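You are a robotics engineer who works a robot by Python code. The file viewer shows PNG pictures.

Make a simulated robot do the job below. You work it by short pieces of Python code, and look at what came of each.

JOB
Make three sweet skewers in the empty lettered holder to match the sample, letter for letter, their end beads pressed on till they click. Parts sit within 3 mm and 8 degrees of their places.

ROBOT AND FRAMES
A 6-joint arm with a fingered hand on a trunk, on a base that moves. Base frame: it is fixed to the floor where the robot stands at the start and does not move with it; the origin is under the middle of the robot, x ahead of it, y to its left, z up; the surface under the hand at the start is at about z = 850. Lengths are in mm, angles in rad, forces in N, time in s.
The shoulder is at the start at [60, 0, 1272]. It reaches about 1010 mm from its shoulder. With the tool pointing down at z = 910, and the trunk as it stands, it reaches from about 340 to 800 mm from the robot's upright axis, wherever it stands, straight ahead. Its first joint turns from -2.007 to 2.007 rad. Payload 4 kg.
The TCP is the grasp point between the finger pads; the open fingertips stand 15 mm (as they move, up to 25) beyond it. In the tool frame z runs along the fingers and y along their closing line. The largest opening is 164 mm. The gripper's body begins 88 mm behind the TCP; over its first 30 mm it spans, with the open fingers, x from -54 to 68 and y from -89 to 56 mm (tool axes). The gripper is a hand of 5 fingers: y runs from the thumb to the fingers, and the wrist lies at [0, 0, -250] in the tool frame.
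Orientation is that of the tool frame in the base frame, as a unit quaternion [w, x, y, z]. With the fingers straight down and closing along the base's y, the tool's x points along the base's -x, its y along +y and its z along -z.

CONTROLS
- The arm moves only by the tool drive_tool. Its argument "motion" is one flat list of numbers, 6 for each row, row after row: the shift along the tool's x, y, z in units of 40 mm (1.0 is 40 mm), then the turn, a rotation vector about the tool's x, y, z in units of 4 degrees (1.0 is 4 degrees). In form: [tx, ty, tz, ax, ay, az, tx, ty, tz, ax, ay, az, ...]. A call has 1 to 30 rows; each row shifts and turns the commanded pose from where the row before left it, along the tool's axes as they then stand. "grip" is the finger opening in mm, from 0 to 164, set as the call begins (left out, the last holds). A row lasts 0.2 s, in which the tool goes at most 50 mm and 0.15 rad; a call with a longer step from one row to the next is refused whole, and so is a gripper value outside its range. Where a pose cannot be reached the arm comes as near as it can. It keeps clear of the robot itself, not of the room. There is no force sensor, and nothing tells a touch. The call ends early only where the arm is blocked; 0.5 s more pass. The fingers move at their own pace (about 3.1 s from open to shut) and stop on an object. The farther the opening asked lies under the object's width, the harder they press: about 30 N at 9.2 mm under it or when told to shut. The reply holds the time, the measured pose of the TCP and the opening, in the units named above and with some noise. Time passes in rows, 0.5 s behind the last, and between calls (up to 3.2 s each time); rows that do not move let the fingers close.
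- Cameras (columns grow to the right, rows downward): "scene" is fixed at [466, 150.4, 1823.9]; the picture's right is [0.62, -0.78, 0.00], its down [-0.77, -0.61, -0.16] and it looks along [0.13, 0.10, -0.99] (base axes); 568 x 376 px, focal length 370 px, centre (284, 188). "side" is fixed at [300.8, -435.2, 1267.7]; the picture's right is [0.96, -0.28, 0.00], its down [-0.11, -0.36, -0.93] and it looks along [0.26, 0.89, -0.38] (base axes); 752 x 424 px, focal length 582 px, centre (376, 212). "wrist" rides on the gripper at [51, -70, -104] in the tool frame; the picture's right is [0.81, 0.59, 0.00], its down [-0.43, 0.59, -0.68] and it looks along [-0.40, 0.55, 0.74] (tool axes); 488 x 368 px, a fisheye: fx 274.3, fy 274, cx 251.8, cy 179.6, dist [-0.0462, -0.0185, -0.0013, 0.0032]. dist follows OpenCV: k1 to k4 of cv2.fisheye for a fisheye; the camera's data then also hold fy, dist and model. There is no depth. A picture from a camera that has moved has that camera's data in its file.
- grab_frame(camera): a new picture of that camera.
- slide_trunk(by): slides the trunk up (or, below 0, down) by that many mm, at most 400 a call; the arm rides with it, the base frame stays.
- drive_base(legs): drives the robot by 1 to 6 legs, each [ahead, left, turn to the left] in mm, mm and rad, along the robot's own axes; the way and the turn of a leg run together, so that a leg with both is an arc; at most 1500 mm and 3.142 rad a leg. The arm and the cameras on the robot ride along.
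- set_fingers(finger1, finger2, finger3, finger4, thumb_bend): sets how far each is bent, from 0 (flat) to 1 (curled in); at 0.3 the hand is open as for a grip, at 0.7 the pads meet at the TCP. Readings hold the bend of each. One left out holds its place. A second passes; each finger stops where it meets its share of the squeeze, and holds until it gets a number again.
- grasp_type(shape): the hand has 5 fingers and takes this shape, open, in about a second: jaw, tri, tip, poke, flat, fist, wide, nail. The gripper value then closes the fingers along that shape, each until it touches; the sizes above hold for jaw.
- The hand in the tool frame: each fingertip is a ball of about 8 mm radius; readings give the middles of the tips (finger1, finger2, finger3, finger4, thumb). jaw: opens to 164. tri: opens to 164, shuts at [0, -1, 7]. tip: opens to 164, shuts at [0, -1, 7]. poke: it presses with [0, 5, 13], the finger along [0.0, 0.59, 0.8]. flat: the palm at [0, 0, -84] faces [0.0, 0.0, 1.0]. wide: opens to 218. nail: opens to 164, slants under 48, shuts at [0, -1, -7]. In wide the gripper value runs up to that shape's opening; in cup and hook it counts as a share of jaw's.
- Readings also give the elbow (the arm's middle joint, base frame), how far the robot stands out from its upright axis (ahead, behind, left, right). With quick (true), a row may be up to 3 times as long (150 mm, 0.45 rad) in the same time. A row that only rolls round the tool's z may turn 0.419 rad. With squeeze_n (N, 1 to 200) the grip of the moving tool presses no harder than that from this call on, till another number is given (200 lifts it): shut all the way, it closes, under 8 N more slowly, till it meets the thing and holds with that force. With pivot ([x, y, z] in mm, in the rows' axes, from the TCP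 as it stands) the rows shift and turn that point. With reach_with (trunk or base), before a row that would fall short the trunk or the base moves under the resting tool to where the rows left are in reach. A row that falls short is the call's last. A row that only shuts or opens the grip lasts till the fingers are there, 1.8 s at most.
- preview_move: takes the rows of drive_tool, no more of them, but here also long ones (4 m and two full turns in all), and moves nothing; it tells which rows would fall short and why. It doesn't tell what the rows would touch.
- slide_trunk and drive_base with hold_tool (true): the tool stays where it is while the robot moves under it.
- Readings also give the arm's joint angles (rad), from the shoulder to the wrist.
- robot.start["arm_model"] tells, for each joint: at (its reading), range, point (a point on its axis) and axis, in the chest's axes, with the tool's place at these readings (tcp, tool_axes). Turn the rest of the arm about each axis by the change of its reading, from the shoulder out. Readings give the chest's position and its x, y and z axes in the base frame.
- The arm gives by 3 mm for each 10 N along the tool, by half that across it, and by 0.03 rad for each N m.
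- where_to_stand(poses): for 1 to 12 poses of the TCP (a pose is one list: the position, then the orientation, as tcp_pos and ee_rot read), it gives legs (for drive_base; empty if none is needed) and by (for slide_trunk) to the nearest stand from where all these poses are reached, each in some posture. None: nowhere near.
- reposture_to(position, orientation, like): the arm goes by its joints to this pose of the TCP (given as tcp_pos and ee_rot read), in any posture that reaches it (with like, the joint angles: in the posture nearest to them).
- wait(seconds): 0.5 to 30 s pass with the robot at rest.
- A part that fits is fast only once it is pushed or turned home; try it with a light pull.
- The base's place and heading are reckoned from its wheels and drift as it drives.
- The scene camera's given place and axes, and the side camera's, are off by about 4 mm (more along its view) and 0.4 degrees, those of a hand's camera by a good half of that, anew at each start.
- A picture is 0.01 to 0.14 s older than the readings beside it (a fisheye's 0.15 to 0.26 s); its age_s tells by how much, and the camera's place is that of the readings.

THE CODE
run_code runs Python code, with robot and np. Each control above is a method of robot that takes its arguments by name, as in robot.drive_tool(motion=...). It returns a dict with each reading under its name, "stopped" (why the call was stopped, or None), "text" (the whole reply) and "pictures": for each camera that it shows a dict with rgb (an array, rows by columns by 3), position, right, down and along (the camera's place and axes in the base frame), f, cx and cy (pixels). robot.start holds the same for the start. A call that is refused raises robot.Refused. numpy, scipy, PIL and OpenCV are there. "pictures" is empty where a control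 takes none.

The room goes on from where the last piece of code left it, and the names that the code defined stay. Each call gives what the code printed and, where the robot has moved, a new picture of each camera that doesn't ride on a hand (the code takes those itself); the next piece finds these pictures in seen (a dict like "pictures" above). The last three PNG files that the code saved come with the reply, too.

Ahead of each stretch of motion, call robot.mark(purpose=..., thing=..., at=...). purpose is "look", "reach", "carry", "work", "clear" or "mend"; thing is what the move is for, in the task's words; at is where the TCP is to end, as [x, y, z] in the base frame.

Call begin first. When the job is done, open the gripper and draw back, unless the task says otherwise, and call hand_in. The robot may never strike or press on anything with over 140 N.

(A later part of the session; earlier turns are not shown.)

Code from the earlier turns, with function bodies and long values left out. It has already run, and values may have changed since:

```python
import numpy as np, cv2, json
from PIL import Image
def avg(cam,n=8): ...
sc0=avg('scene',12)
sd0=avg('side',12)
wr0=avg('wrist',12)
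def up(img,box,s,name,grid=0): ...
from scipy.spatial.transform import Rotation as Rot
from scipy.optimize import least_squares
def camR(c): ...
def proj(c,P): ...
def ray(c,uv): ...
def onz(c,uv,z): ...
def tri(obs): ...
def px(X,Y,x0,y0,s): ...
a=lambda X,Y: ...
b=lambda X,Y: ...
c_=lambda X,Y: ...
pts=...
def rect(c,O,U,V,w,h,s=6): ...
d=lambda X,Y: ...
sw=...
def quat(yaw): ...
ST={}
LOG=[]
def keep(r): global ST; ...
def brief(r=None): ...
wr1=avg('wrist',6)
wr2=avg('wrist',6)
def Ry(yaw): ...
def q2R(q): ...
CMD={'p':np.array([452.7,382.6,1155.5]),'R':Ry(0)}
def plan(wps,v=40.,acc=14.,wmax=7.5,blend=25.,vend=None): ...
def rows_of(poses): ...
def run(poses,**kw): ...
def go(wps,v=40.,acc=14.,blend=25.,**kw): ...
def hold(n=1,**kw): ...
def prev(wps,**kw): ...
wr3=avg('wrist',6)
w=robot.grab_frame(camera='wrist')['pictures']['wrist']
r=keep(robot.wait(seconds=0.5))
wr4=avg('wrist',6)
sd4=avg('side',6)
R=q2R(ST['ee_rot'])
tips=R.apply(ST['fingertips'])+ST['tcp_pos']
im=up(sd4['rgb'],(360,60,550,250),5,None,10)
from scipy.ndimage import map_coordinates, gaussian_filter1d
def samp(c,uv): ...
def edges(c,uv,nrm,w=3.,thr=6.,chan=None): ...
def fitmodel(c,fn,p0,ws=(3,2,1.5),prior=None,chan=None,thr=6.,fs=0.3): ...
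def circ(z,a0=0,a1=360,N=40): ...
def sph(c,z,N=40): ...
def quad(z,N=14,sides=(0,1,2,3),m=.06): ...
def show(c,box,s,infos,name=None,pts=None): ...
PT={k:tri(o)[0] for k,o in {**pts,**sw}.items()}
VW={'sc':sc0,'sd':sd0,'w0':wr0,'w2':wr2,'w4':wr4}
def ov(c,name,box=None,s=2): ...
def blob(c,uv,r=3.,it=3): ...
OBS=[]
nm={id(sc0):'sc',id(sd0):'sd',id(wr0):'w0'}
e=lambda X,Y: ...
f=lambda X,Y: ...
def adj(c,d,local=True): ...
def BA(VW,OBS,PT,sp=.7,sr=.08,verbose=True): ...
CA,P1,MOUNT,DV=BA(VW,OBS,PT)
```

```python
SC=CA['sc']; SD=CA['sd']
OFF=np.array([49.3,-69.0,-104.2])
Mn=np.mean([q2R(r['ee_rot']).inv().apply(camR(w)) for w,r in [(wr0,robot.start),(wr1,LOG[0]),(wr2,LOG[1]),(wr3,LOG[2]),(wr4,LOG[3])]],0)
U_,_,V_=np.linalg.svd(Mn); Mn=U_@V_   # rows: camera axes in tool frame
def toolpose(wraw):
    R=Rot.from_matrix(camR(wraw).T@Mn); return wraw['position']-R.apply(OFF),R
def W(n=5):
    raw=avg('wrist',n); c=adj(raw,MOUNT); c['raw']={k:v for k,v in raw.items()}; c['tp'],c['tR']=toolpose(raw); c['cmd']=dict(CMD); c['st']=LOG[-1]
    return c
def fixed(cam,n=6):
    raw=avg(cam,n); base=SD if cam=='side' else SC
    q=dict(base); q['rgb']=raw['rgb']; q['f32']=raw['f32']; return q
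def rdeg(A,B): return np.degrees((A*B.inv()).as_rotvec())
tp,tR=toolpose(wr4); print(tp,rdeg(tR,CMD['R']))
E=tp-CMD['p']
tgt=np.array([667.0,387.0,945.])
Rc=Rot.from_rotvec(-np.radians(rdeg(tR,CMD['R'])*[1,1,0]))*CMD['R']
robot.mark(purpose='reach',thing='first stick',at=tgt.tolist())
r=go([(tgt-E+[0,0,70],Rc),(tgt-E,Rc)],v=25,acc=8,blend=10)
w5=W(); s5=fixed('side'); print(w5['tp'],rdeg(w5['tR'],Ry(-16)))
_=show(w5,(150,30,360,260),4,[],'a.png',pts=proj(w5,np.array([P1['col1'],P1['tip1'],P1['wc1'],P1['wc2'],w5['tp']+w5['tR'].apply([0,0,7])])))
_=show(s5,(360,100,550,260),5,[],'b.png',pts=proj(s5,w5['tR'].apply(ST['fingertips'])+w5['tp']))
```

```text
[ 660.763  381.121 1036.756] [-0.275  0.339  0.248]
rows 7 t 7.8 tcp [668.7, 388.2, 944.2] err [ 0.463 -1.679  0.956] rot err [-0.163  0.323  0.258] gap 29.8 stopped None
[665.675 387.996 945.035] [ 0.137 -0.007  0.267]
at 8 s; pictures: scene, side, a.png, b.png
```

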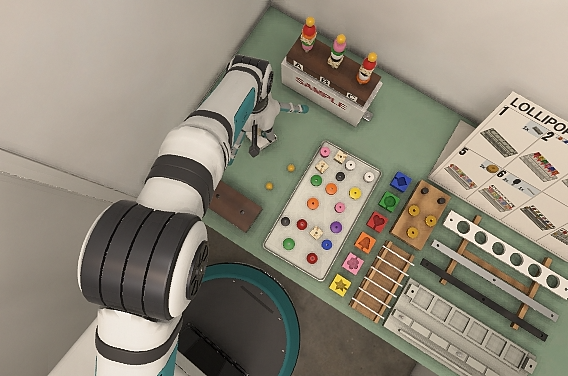

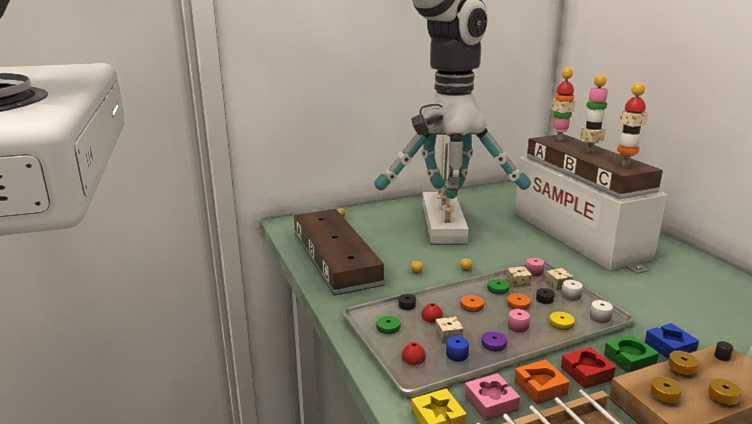

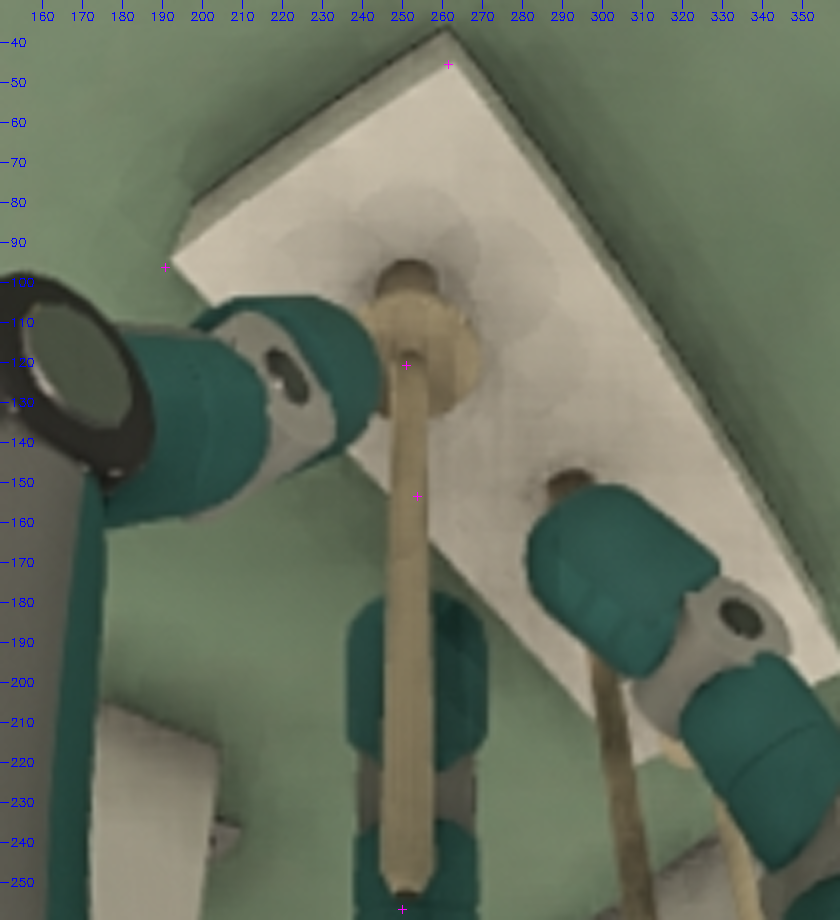

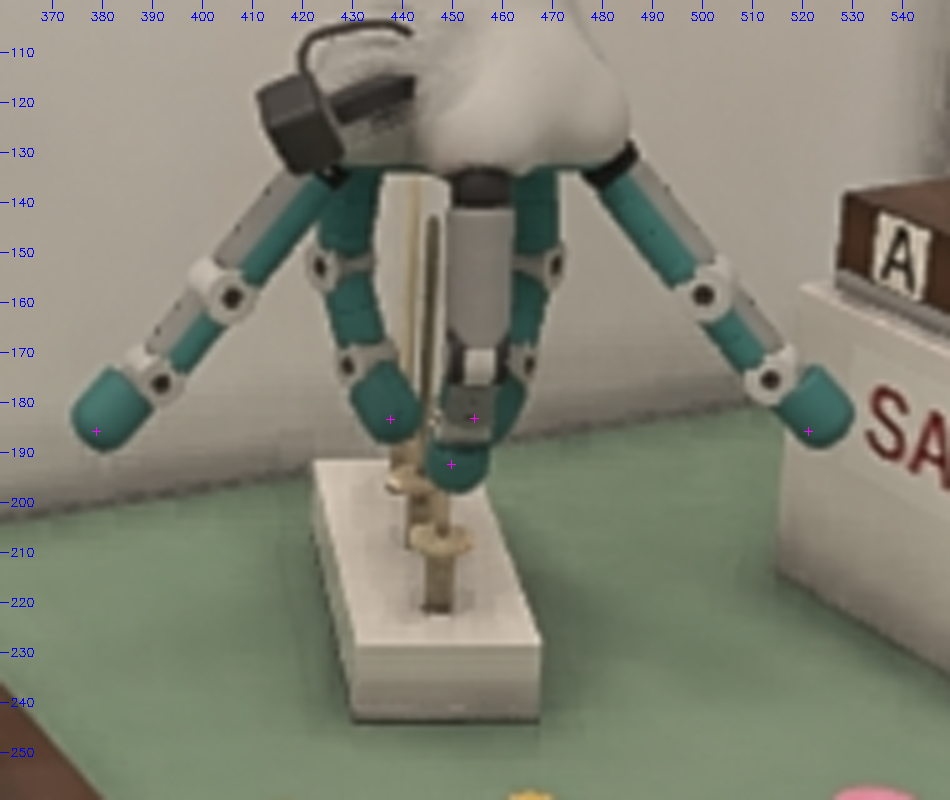

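```python
r=run([(CMD['p']+[0.9,-0.6,0],CMD['R'])]*5,grip=0,squeeze_n=15); print(r['fingertips'])
w6=W(); s6=fixed('side'); print(w6['tp'],rdeg(w6['tR'],Ry(-16)))
_=show(w6,(150,30,360,260),4,[],'a.png',pts=proj(w6,np.array([P1['col1'],P1['tip1'],P1['wc1'],P1['wc2'],w6['tp']+w6['tR'].apply([0,0,7])])))
_=show(s6,(360,100,550,260),5,[],'b.png',pts=proj(s6,w6['tR'].apply(ST['fingertips'])+w6['tp']))
```

```text
rows 5 t 9.4 tcp [667.9, 388.2, 943.0] err [-1.237 -1.079 -0.244] rot err [-0.276  0.338  0.258] gap 0.1 stopped None
[[109.2, -36.5, -7.3], [5.4, 8.2, 7.8], [-4.8, 5.9, 7.7], [-108.2, -34.6, -5.3], [0.6, -7.3, 6.6]]
[666.767 388.85  944.853] [0.033 0.067 0.131]
at 9 s; pictures: scene, side, a.png, b.png
```

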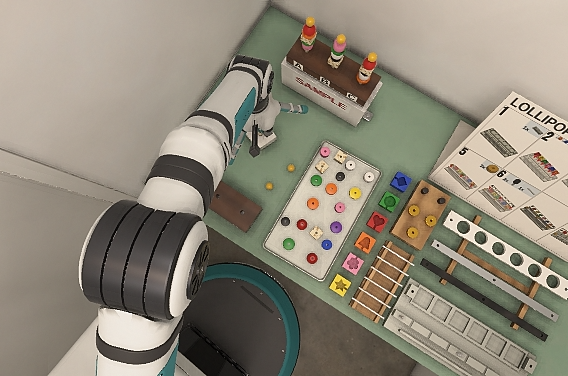

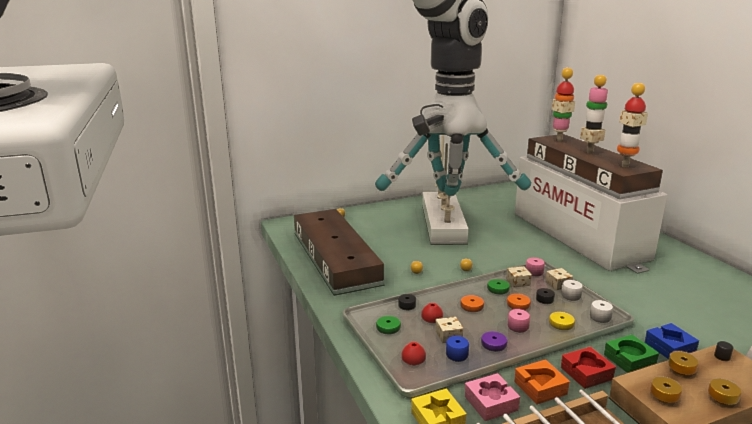

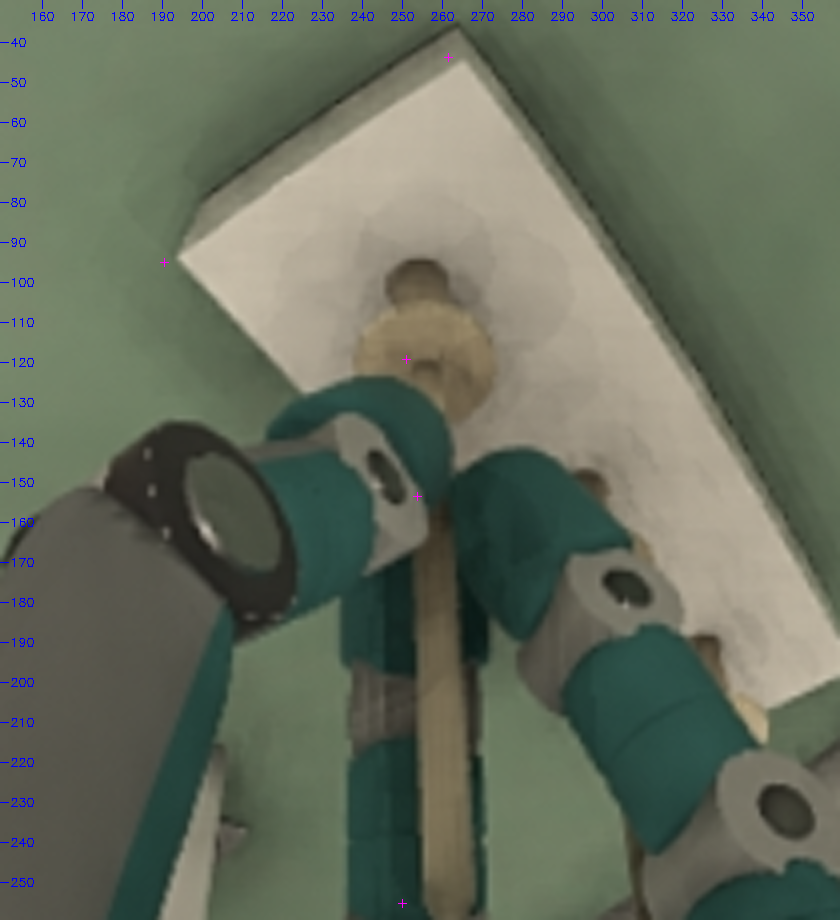

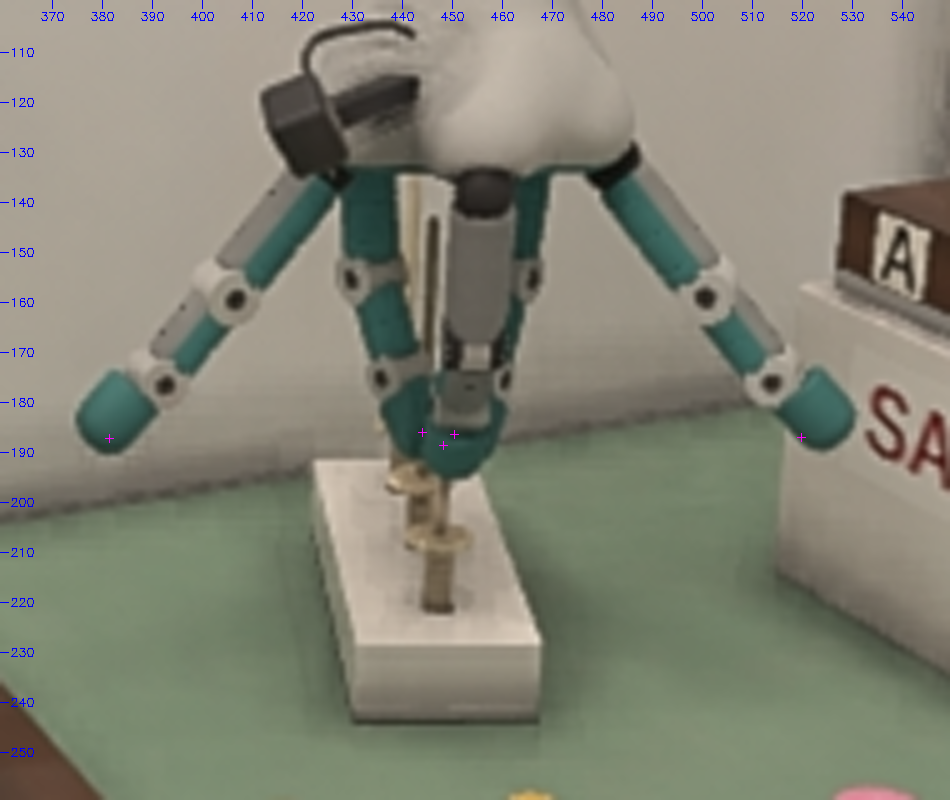

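```python
robot.mark(purpose='carry',thing='first stick',at=[667,387,1005])
r=go([(CMD['p']+[0,0,60],CMD['R'])],v=15,acc=6); print(r['fingertips'])
w7=W(); s7=fixed('side'); print(w7['tp'],rdeg(w7['tR'],Ry(-16)))
_=show(w7,(170,20,350,270),4,[],'a.png',pts=proj(w7,np.array([P1['wc1'],P1['wc2'],w7['tp']+w7['tR'].apply([0,0,7])])))
_=show(s7,(400,100,500,250),7,[],'b.png')
```

```text
rows 7 t 11.2 tcp [667.8, 388.8, 1004.7] err [-1.337 -0.479  1.456] rot err [-0.163  0.323  0.258] gap 0.1 stopped None
[[89.3, -28.8, 5.1], [6.6, 8.9, 7.4], [-5.7, 5.5, 7.1], [-95.2, -30.9, 3.1], [0.6, -6.3, 6.7]]
[ 666.934  389.449 1003.782] [0.011 0.024 0.251]
at 11 s; pictures: scene, side, a.png, b.png
```

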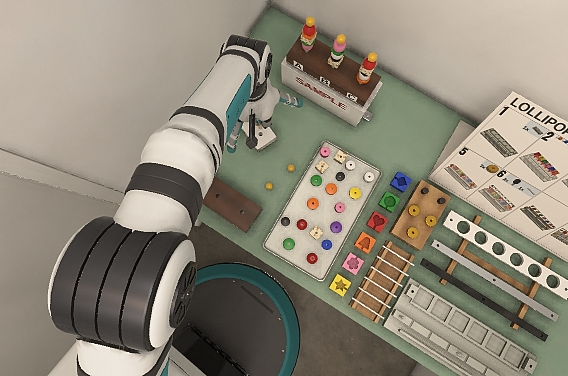

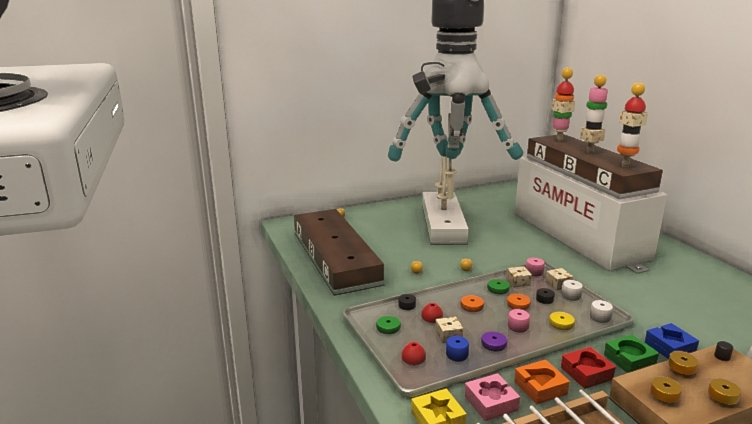

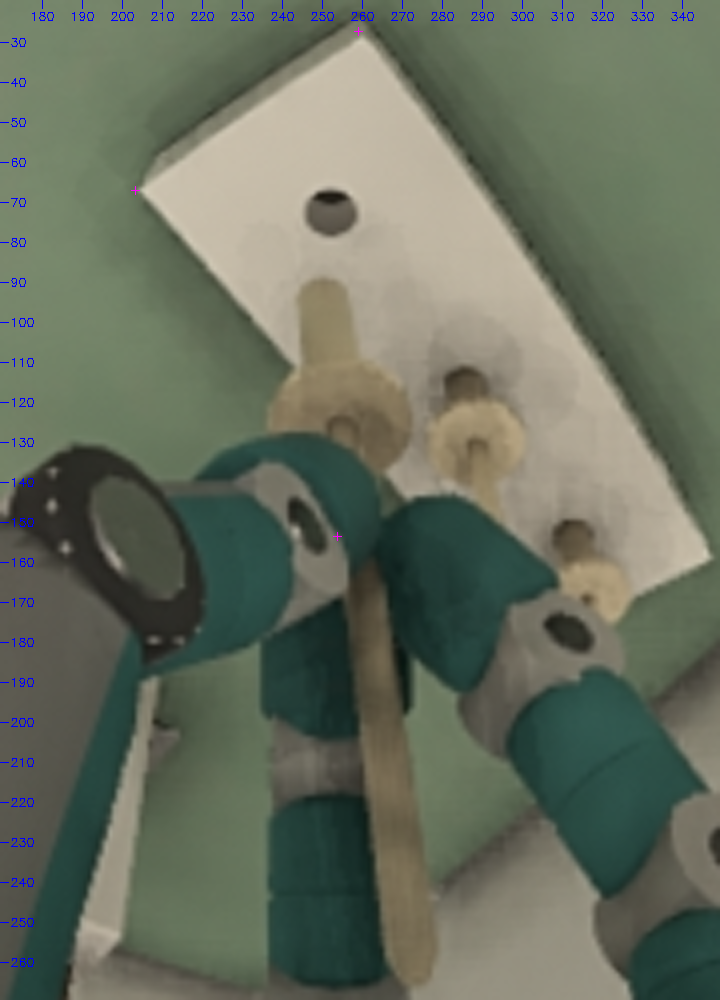

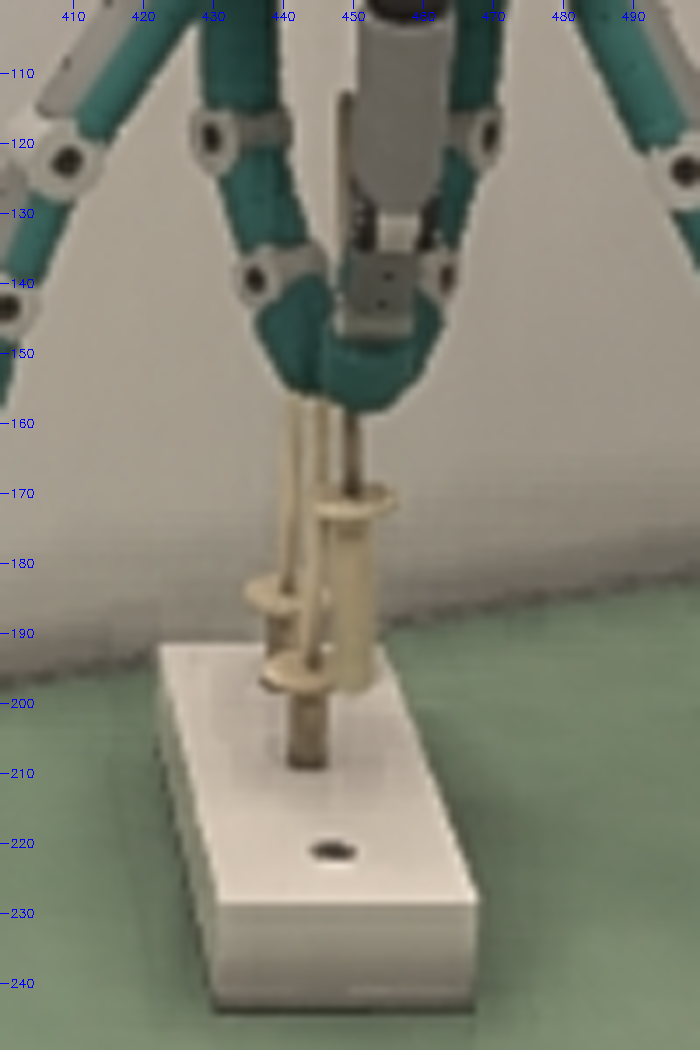

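```python
def stickpts(c,T,ax,D,parts):
    """T: centre of collar top, ax: unit up axis; D: dims"""
    out=[[],[],[]]
    def add(P,O,Tg): out[0].append(P); out[1].append(P+.05*O); out[2].append(P+.05*Tg)
    v=T-c['position']; n=np.cross(ax,v); n/=np.linalg.norm(n); f_=np.cross(ax,n); f_*=-np.sign(f_@v)  # f_: toward camera
    dist=abs(v@f_)
    def lines(h0,h1,r,N,sides=(1,-1)):
        h=np.linspace(h0,h1,N)[:,None]; s=r/dist
        for sg in sides:
            e=sg*n*np.sqrt(1-s*s)+f_*s; add(T+h*ax+r*e,np.tile(e,(N,1)),np.tile(ax,(N,1)))
    def arc(h,r,a0,a1,N):
        A=np.radians(np.linspace(a0,a1,N))[:,None]; e=np.cos(A)*f_+np.sin(A)*n; add(T+h*ax+r*e,e,-np.sin(A)*f_+np.cos(A)*n)
    for p in parts:
        if p[0]=='shaft': lines(p[1],p[2],D['rs'],p[3],*p[4:])
        if p[0]=='foot': lines(p[1],p[2],D['rf'],p[3],*p[4:])
        if p[0]=='colfar': arc(0,D['rc'],p[1],p[2],p[3])
        if p[0]=='colnear': arc(-D['tc'],D['rc'],p[1],p[2],p[3])
        if p[0]=='end': arc(-D['lf'],D['re'],-50,50,7)
        if p[0]=='tip': arc(D['ls'],D['rt'],140,220,5)
    return [np.vstack(o) for o in out]
def axis(a,b): v=np.array([np.tan(np.radians(a)),np.tan(np.radians(b)),1.]); return v/np.linalg.norm(v)
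DM=dict(rs=2.35,rf=4.2,rc=10.3,tc=2.5,lf=44.,re=3.8,ls=94.,rt=1.2)
# stand top edges in several views
C4=np.array([P1[k][:2] for k in ['wc1','wc2','wc2','wc3']]); C4[2]=C4[1]+C4[3]-C4[0]
inf={}
for nme,c in [('sc',SC),('sd',SD),('w0',CA['w0']),('w4',CA['w4']),('w5',w5),('w7',w7)]:
    p,I=fitmodel(c,quad(879.),C4.ravel(),ws=(2.5,1.5),prior=[3]*8,chan=lambda pr:-pr[...,0]); inf[nme]=I; print(nme,p.round(1),I['n'],I['N'],I['med'])
_=show(w5,(170,20,370,270),4,[inf['w5']],'a.png'); _=show(w7,(170,20,370,270),4,[inf['w7']],'b.png'); _=show(sd0,(410,120,490,250),7,[inf['sd']],'c.png')
```

```text
sc [628.7 366.8 687.6 349.9 734.8 514.1 676.4 530.8] 53 56 0.05815187914570142
sd [629.7 365.1 687.2 347.8 734.8 512.8 676.6 530.7] 52 56 0.0281241942802378
w0 [629.3 366.4 687.6 349.3 735.2 512.  677.9 531.7] 47 56 0.07950856580052862
w4 [629.8 367.  687.7 350.2 735.3 513.7 676.2 530.4] 43 56 0.10702930177723077
w5 [629.  366.4 686.1 349.7 733.3 512.8 675.4 529.3] 40 56 0.10299573508509491
w7 [628.7 367.8 687.5 350.8 735.  516.3 676.3 531.6] 39 56 0.120000776321109
at 11 s; pictures: a.png, b.png, c.png
```

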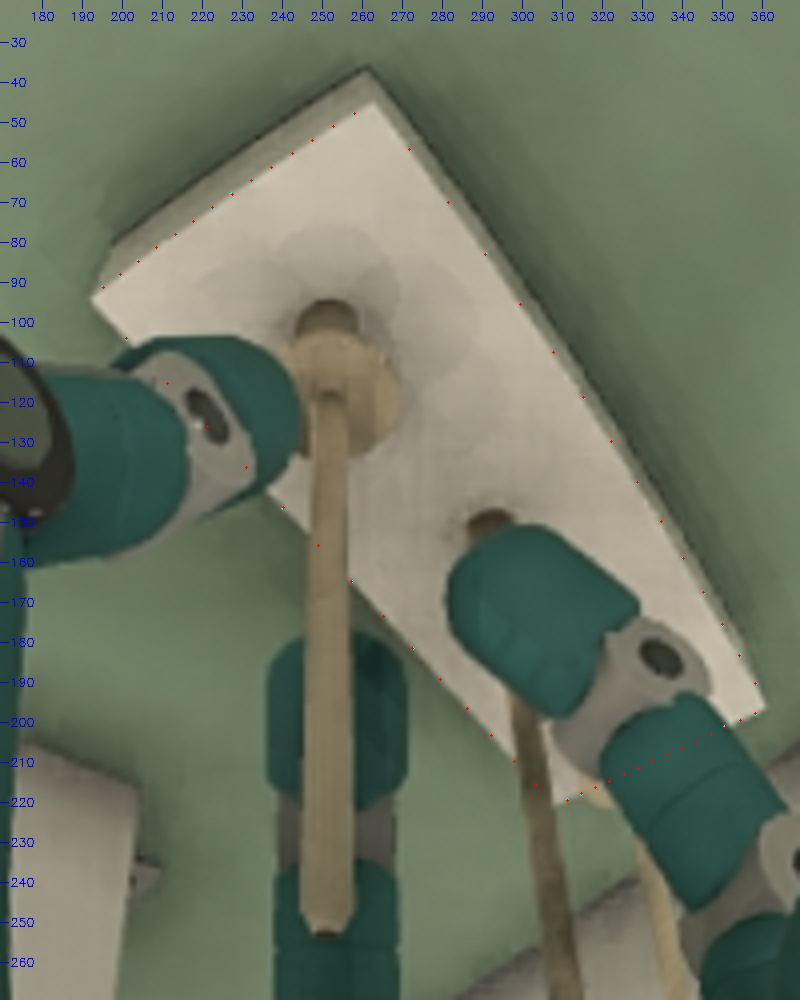

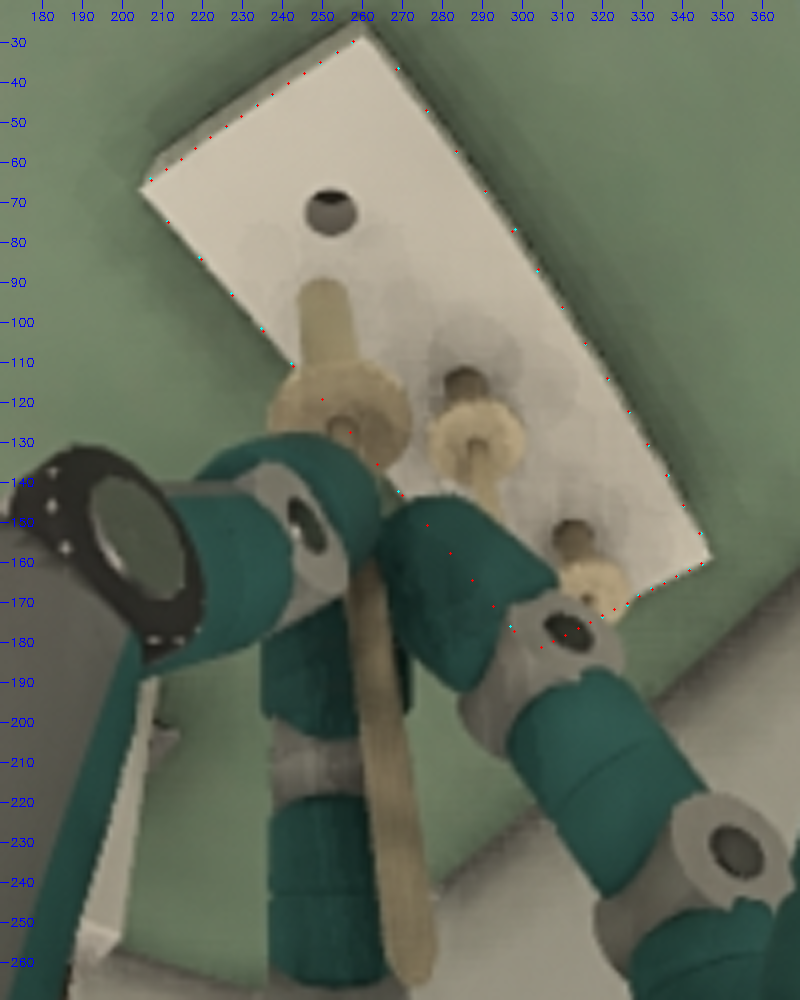

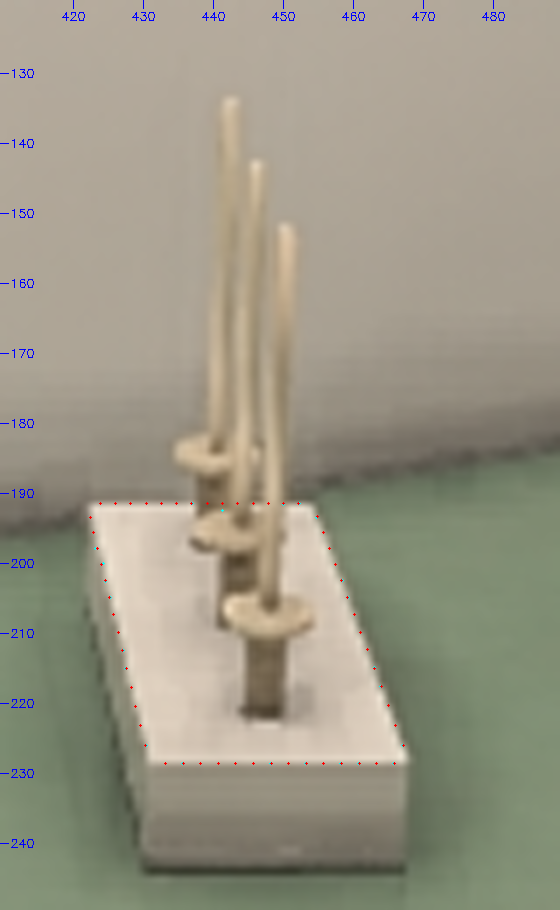

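```python
def setobs(v,k,uv,s):
    global OBS
    OBS=[o for o in OBS if not(o[0]==v and o[1]==k)]; OBS.append((v,k,np.array(uv),s))
VW['w5']=w5['raw']; VW['w7']=w7['raw']; CA['w5']=w5; CA['w7']=w7
wk=['wc1','wc2','wc4','wc3']; P1['wc4']=np.r_[C4[2],879]
for nme in ['sc','sd','w0','w2','w4','w5','w7']:
    c=CA[nme]; p,I=fitmodel(c,quad(879.,N=24),C4.ravel(),ws=(2.5,1.5,1.2),prior=[3]*8,chan=lambda pr:-pr[...,0])
    for k,xy in zip(wk,p.reshape(4,2)): setobs(nme,k,proj(c,np.r_[xy,879.]),.15 if not(k=='wc4' and nme in('w4','w5','w7')) and not(nme=='w2' and k=='wc2') else .4)
hk=['hc1','hc2','hc3','hc4']; H4=np.array([P1[k][:2] for k in hk])
def browny(pr): return -(pr[...,0]-pr[...,1])
inf={}
for nme in ['sc','sd','w0','w2']:
    c=CA[nme]; p,I=fitmodel(c,quad(885.5,N=24),H4.ravel(),ws=(2.5,1.5,1.2),prior=[3]*8,chan=browny,thr=2); print(nme,p.round(1),I['n'],I['N'],I['med']); inf[nme]=I
    for k,xy in zip(hk,p.reshape(4,2)):
        if nme=='w2' and k in('hc1','hc4'): continue
        setobs(nme,k,proj(c,np.r_[xy,885.5]),.25)
for nme in ['sd','w0','w2']:
    for k in ['holeA','holeB','holeC']:
        if nme=='w2' and k=='holeC': continue
        c=CA[nme]; p,I=fitmodel(c,circ(885.5),[*P1[k][:2],4.7],ws=(2,1.2),chan=lambda pr:pr[...,0]); print(nme,k,p); setobs(nme,k,proj(c,np.r_[p[:2],885.5]),.2)
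CA,P1,MOUNT,DV=BA(VW,OBS,P1,sp=1.0,sr=.1)
SC=CA['sc']; SD=CA['sd']
for k in wk+hk+['holeA','holeB','holeC','tip2','tip3','col1','col2','col3']: print(k,P1[k].round(1))
def withcam(img,cam): 
    q=dict(cam); q['rgb']=img['rgb']; q['f32']=img['f32']; return q
def fitmulti(views,p0,ws=(4,2.5,1.5),prior=None,fs=.3):
    p=np.array(p0,float); p0=p.copy()
    for w in ws:
        M=[]
        for c,fn in views:
            P,Po,Pt=fn(p); uv=proj(c,P); tg=proj(c,Pt)-uv; n=np.stack([tg[:,1],-tg[:,0]],1); n/=np.linalg.norm(n,axis=1)[:,None]+1e-12
            n*=np.where(((proj(c,Po)-uv)*n).sum(1)<0,-1,1)[:,None]
            q,ok=edges(c,uv,n,w if c.get('model') else min(w,1.5),4.); M.append((q,ok,n))
        def rs(x): return [((proj(c,fn(x)[0])-q)*n).sum(1)[ok] for (c,fn),(q,ok,n) in zip(views,M)]
        def res(x):
            r=np.concatenate(rs(x)); return r if prior is None else np.r_[r,.3*(x-p0)/np.array(prior)]
        s=least_squares(res,p,loss='soft_l1',f_scale=fs); s=least_squares(res,s.x,loss='cauchy',f_scale=fs); p=s.x
    return p,[dict(q=q[ok],uv=proj(c,fn(p)[0]),n=int((abs(r)<.5).sum()),N=len(q),med=float(np.median(abs(r)))) for (c,fn),(q,ok,n),r in zip(views,M,rs(p))]
c7=CA['w7']; t7=withcam(s7,SD)
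T0=tri([(c7,px(342,425,170,20,4)),(t7,px(353,498,400,100,7))]); Tt=tri([(c7,px(411,982,170,20,4)),(t7,px(347,93,400,100,7))]); print(T0,Tt)
dv=Tt[0]-T0[0]; ab=np.degrees(np.arctan(dv[:2]/dv[2])); print(ab,np.linalg.norm(dv))
PW=[('shaft',42,88,14),('foot',-40,-24,7),('colnear',-80,80,14),('colfar',95,130,4),('end',),('tip',)]
PS=[('foot',-40,-8,8),('shaft',5,16,4),('shaft',68,88,5,(-1,1)),('colnear',-85,85,9),('end',)]
def mk(c,parts):
    def fn(p):
        D=dict(DM); D.update(rs=p[5],rf=p[6],rc=p[7],lf=p[8],ls=p[9],re=p[6]-.4); return stickpts(c,p[:3],axis(p[3],p[4]),D,parts)
    return fn
p,II=fitmulti([(c7,mk(c7,PW)),(t7,mk(t7,PS))],[*T0[0],*ab,2.35,4.2,10.3,44,94],prior=[3,3,3,3,3,.5,.5,1,4,4]); print(p,[(I['n'],I['N'],I['med']) for I in II])
_=show(c7,(210,70,310,275),5,[II[0]],'a.png'); _=show(t7,(425,105,475,205),10,[II[1]],'b.png')
```

```text
sc [517.8 258.7 497.9 480.4 424.3 474.1 442.6 253.2] 73 96 0.04248927738055617
sd [517.1 258.8 498.  479.6 423.9 474.1 443.  253.6] 89 96 0.05089449652354229
w0 [517.3 259.6 498.4 480.9 422.8 474.4 443.  253.2] 95 96 0.058250442006964394
w2 [517.5 261.6 498.5 480.5 422.3 474.1 442.6 252.8] 66 96 0.033770820291715194
sd holeA [464.201 442.981   5.095]
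sd holeB [470.567 367.206   4.9  ]
sd holeC [476.988 292.082   4.83 ]
w0 holeA [463.955 443.003   4.707]
w0 holeB [470.488 367.669   5.21 ]
w0 holeC [476.872 292.474   5.155]
w2 holeA [464.192 442.865   5.111]
w2 holeB [470.533 367.75    5.527]
mount [ 0.199  0.444 -1.295 -0.031 -0.048 -0.015]
sc [-1.804 -3.277  4.678  0.14   0.181 -0.152] rms 0.2 []
sd [ 1.267  3.032  0.635 -0.157 -0.073  0.395] rms 0.1 []
w0 [ 0.226 -0.198 -0.693 -0.045 -0.052  0.033] rms 0.13 []
w2 [ 0.377  0.147 -0.203 -0.013 -0.002 -0.031] rms 0.13 []
w4 [-0.042 -0.362 -0.215 -0.006  0.019  0.1  ] rms 0.13 []
w5 [ 0.297  1.033 -0.342  0.022 -0.031 -0.059] rms 0.21 []
w7 [-0.631 -0.702  0.626 -0.002  0.014 -0.019] rms 0.17 []
wc1 [629.5 367.7 878. ]
wc2 [687.9 350.9 877.5]
wc4 [734.7 514.6 878.5]
wc3 [675.9 530.9 879.4]
hc1 [517.  260.5 884.9]
hc2 [497.7 481.4 885.4]
hc3 [422.4 474.6 886. ]
hc4 [442.4 254.1 885.7]
holeA [463.4 443.5 885.8]
holeB [470.  368.5 885.4]
holeC [476.5 293.5 885.2]
tip2 [682.7 441.1 998.3]
tip3 [698.1 494.3 998.7]
col1 [666.5 387.8 904. ]
col2 [682.3 441.3 903.3]
col3 [697.5 494.5 904.7]
(array([668.651, 390.941, 965.511]), [array([-0.7,  0.6]), array([-0.3,  0.1])]) (array([ 665.365,  395.827, 1059.242]), [array([-0.5,  0.9]), array([-0.2,  0.2])])
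[-2.008  2.984] 93.91590928394756
[669.05  391.682 965.736  -1.239   4.146   2.559   4.867  10.812  46.564  91.712] [(60, 72, 0.1583724330874145), (30, 50, 0.23477925592273818)]
at 11 s; pictures: a.png, b.png
```

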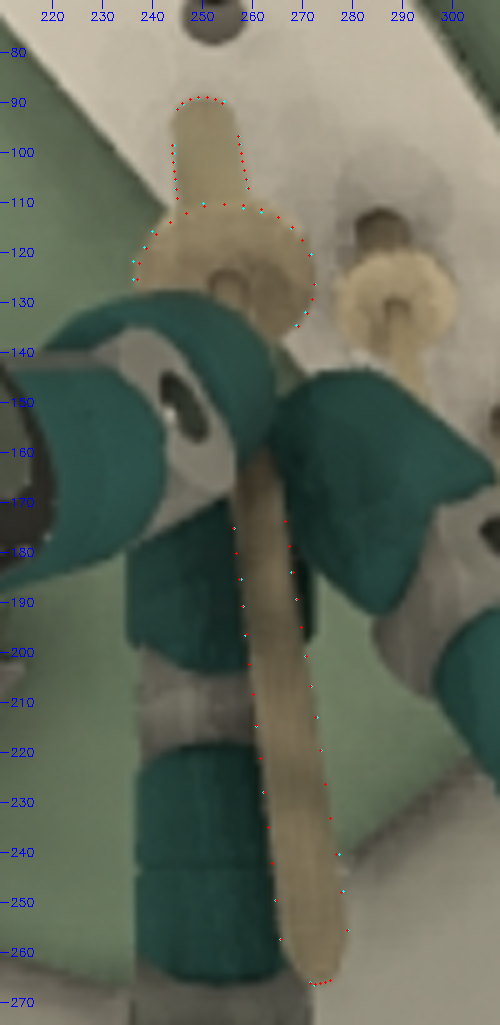

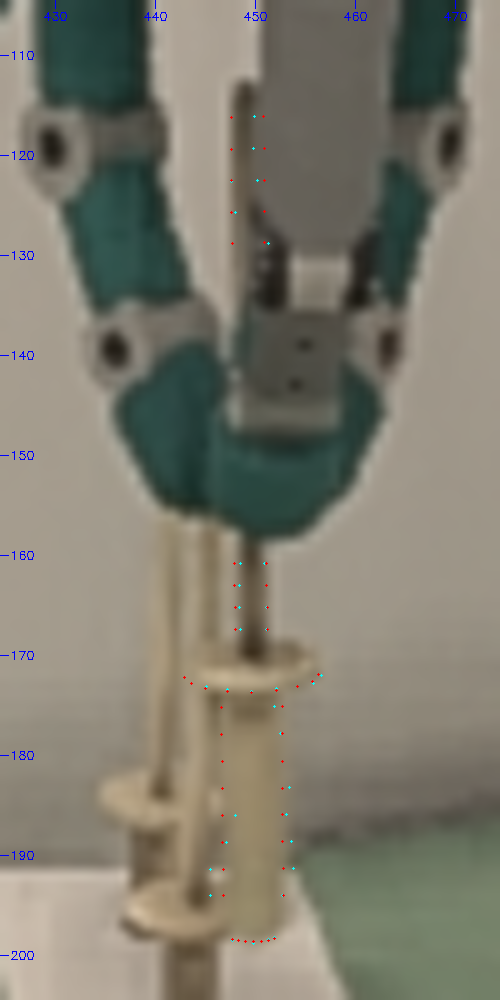

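```python
def camtool():
    c=dict(position=OFF.copy(),right=Mn[0],down=Mn[1],along=Mn[2]); c=adj(c,MOUNT); return c['position'],camR(c)
def tool_of(c):
    o,M=camtool(); R=Rot.from_matrix(camR(c).T@M); return c['position']-R.apply(o),R
def align(a,b):
    a=a/np.linalg.norm(a); b=np.array(b,float)/np.linalg.norm(b); x=np.cross(a,b); s=np.linalg.norm(x)
    return Rot.from_rotvec(x/s*np.arctan2(s,a@b)) if s>1e-9 else Rot.identity()
DM.update(rs=2.5,rf=4.8,rc=10.8,tc=2.5,lf=46.,re=4.2,ls=94.,rt=1.3)
tp,tR=tool_of(c7); print(tp,tp-CMD['p'],rdeg(tR,CMD['R']))
ax=axis(-1.7,3.5); Tc=np.array([668.8,391.2,965.6])
ax_t=tR.inv().apply(ax); foot_t=tR.inv().apply(Tc-46*ax-tp); print(ax_t,foot_t)
Er=tR*CMD['R'].inv(); Ep=tp-CMD['p']
Rt=align(Ry(-45).apply(ax_t),[0,0,1])*Ry(-45)
pt=P1['holeA']+[0,0,14]-Rt.apply(foot_t); print(pt)
robot.mark(purpose='carry',thing='first stick',at=pt.round(1).tolist())
wp=[(pt-Ep+[12,-3,22],Er.inv()*Rt),(pt-Ep,Er.inv()*Rt)]
r=go(wp,v=30,acc=8,blend=25); print(r['fingertips'])
keep(robot.wait(seconds=0.5))
w8=W(); s8=fixed('side')
_=show(w8,(0,0,488,368),2,[],'a.png',pts=proj(w8,np.array([P1[k] for k in hk+['holeA','holeB']])))
_=show(s8,(270,110,380,250),7,[],'b.png')
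```

```text
[ 667.237  388.921 1002.85 ] [-1.899 -0.359 -0.394] [-0.266  0.359  0.275]
[ 0.045  0.051 -0.998] [-2.991  0.279 83.143]
[460.765 439.78  982.905]
rows 11 t 13.9 tcp [461.0, 440.0, 983.4] err [-1.664 -0.139  0.102] rot err [0.004 0.463 0.208] gap 0.1 stopped None
[[89.3, -28.8, 5.1], [6.3, 6.6, 7.0], [-5.1, 6.0, 5.7], [-95.2, -30.9, 3.1], [0.1, -6.6, 5.8]]
at 14 s; pictures: scene, side, a.png, b.png
```

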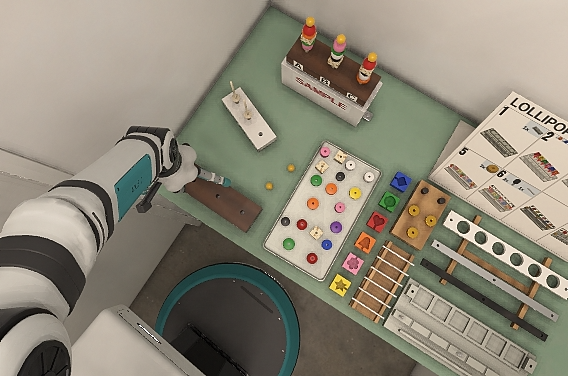

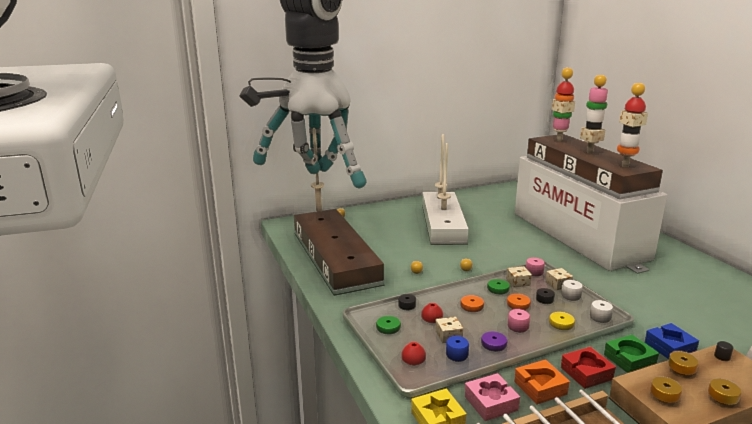

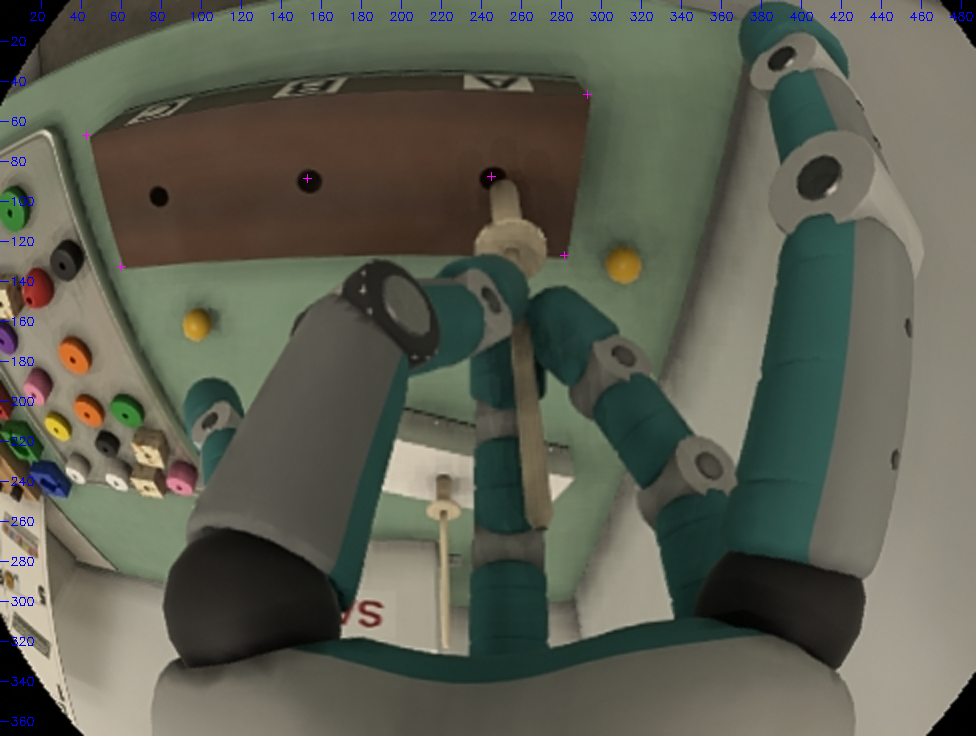

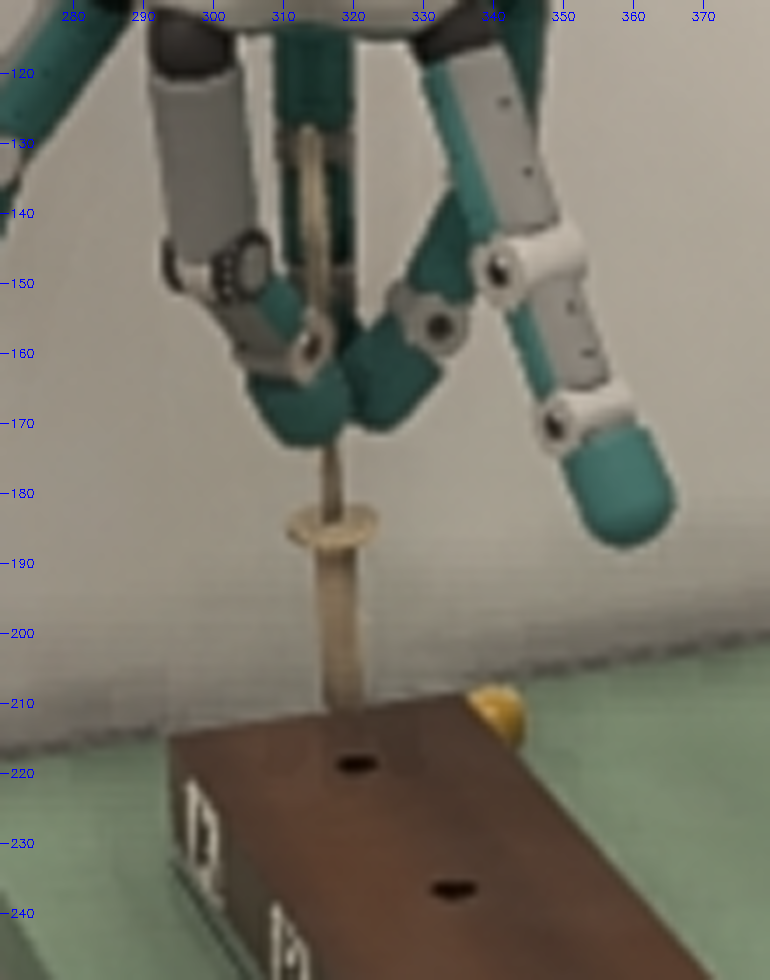

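```python
def addholder(nme,c,holes=('holeA','holeB','holeC'),corners=hk):
    H4=np.array([P1[k][:2] for k in hk])
    p,I=fitmodel(c,quad(885.5,N=24),H4.ravel(),ws=(3,1.5,1.2),prior=[3]*8,chan=browny,thr=2); II=[I]; print(nme,p.round(1),I['n'],I['N'],I['med'])
    for k,xy in zip(hk,p.reshape(4,2)):
        if k in corners: setobs(nme,k,proj(c,np.r_[xy,885.5]),.25)
    for k in holes:
        p,I=fitmodel(c,circ(885.5),[*P1[k][:2],5.1],ws=(3,1.5,1.2),chan=lambda pr:pr[...,0],thr=3); print(k,p,I['n']); II.append(I); setobs(nme,k,proj(c,np.r_[p[:2],885.5]),.15)
    return II
def addbeads(nme,c,ks):
    II=[]
    for k in ks:
        p,I=fitmodel(c,sph(c,P1[k][2]),[*P1[k][:2],8.],ws=(3,1.5),chan=lambda pr:-(pr[...,0]-pr[...,2]),thr=3); print(k,p,I['n']); II.append(I); setobs(nme,k,proj(c,np.r_[p[:2],P1[k][2]]),.2)
    return II
def addsweets(nme,c,ks,r=2.5):
    for k in ks:
        u0=proj(c,P1[k]); u=blob(c,blob(c,u0,r+1,2),r); print(k,(u-u0).round(1),end='; '); setobs(nme,k,u,.3)
    print()
VW['w8']=w8['raw']
II=addholder('w8',w8)+addbeads('w8',w8,['bead1','bead3'])
addsweets('w8',w8,['or2','or1','green1','yellow','pink2','pink1','white1','white2','green2'])
for nme in ['sc','sd','w0','w2']:
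    addbeads(nme,CA[nme],[k for k in ['bead1','bead2','bead3'] if not(nme=='sd' and k=='bead3') and not(nme=='w2' and k=='bead2')])
CA,P1,MOUNT,DV=BA(VW,OBS,P1,sp=1.0,sr=.1); SC=CA['sc']; SD=CA['sd']
for k in hk+['holeA','holeB','holeC','bead1','bead2','bead3']: print(k,P1[k].round(1))
c8=CA['w8']; t8=withcam(s8,SD)
tp,tR=tool_of(c8); print(tp,tp-CMD['p'],rdeg(tR,CMD['R']))
ax=tR.apply(ax_t); T0=tp+tR.apply(foot_t)+46*ax; ab=np.degrees(np.arctan(ax[:2]/ax[2]))
PS=[('foot',-38,-8,10),('shaft',5,16,4),('shaft',55,88,8),('colnear',-85,85,9),('end',)]
p,I2=fitmulti([(c8,mk(c8,PW)),(t8,mk(t8,PS))],[*T0,*ab,2.5,4.8,10.8,46,94],prior=[3,3,3,3,3,.5,.5,1,4,4]); print(p,[(I['n'],I['N'],I['med']) for I in I2])
print('foot',p[:3]-p[8]*axis(p[3],p[4])-P1['holeA'])
_=show(c8,(130,30,330,275),4,II+[I2[0]],'a.png'); _=show(t8,(295,120,345,225),10,[I2[1]],'b.png',pts=proj(t8,P1['holeA']))
```

```text
w8 [518.  262.6 498.8 482.7 424.1 476.4 443.3 256.1] 94 96 0.04220495106025911
holeA [464.61  444.454   5.368] 30
holeB [471.186 369.28    5.359] 40
holeC [477.728 294.099   5.277] 40
bead1 [576.723 285.282   8.44 ] 40
bead3 [513.527 520.4     8.705] 40
or2 [0.4 1. ]; or1 [0.1 0.9]; green1 [0.3 0.8]; yellow [-0.1  0.7]; pink2 [0.3 1. ]; pink1 [-0.9  3.7]; white1 [-2.4  2.6]; white2 [-3.2  3.4]; green2 [0.1 1.1]; 
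bead1 [574.653 285.555   8.085] 40
bead2 [648.441 270.734   8.234] 40
bead3 [513.336 518.877   8.075] 40
bead1 [574.985 286.172   8.326] 40
bead2 [648.561 271.332   8.398] 40
bead1 [574.946 285.742   8.402] 40
bead2 [648.697 271.141   8.448] 40
bead3 [513.132 519.012   8.25 ] 40
bead1 [575.023 285.297   8.498] 40
bead3 [513.455 519.298   8.213] 40
mount [-0.766  1.065 -0.771  0.117 -0.109 -0.031]
sc [-0.564 -4.797  4.947  0.077  0.177 -0.096] rms 0.2 []
sd [ 0.678  2.586  1.702 -0.232  0.043  0.209] rms 0.16 [('bead3', [-0.1, 0.9])]
w0 [ 0.784 -0.19  -0.518 -0.085 -0.102 -0.009] rms 0.15 []
w2 [ 0.584  0.259 -0.132 -0.042 -0.013 -0.029] rms 0.18 []
w4 [ 0.098 -0.09  -0.326 -0.012 -0.024  0.102] rms 0.13 []
w5 [ 0.181  1.042 -0.382  0.019 -0.043 -0.053] rms 0.2 []
w7 [-0.701 -0.584  0.669 -0.01   0.005 -0.011] rms 0.18 []
w8 [-0.433 -0.395  0.109  0.081  0.07  -0.013] rms 0.84 [('pink1', [0.8, -2.3]), ('white1', [2.1, -1.2]), ('white2', [2.9, -2.1])]
hc1 [518.5 260.4 884. ]
hc2 [499.2 481.5 883.9]
hc3 [424.2 475.2 884.1]
hc4 [443.7 254.  884.4]
holeA [464.7 443.1 884.7]
holeB [471.3 367.9 884.7]
holeC [477.8 292.8 884.8]
bead1 [575.8 284.7 859.1]
bead2 [649.5 270.2 859.1]
bead3 [515.2 520.2 858.2]
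[459.051 441.799 984.063] [-3.614  1.66   0.765] [0.014 0.541 0.314]
[461.952 445.013 946.19   -1.088  -1.391   2.511   4.983  11.047  47.143  94.251] [(68, 72, 0.1465807911784493), (46, 60, 0.2585250751397141)]
foot [-1.828  3.037 14.406]
at 14 s; pictures: a.png, b.png
```

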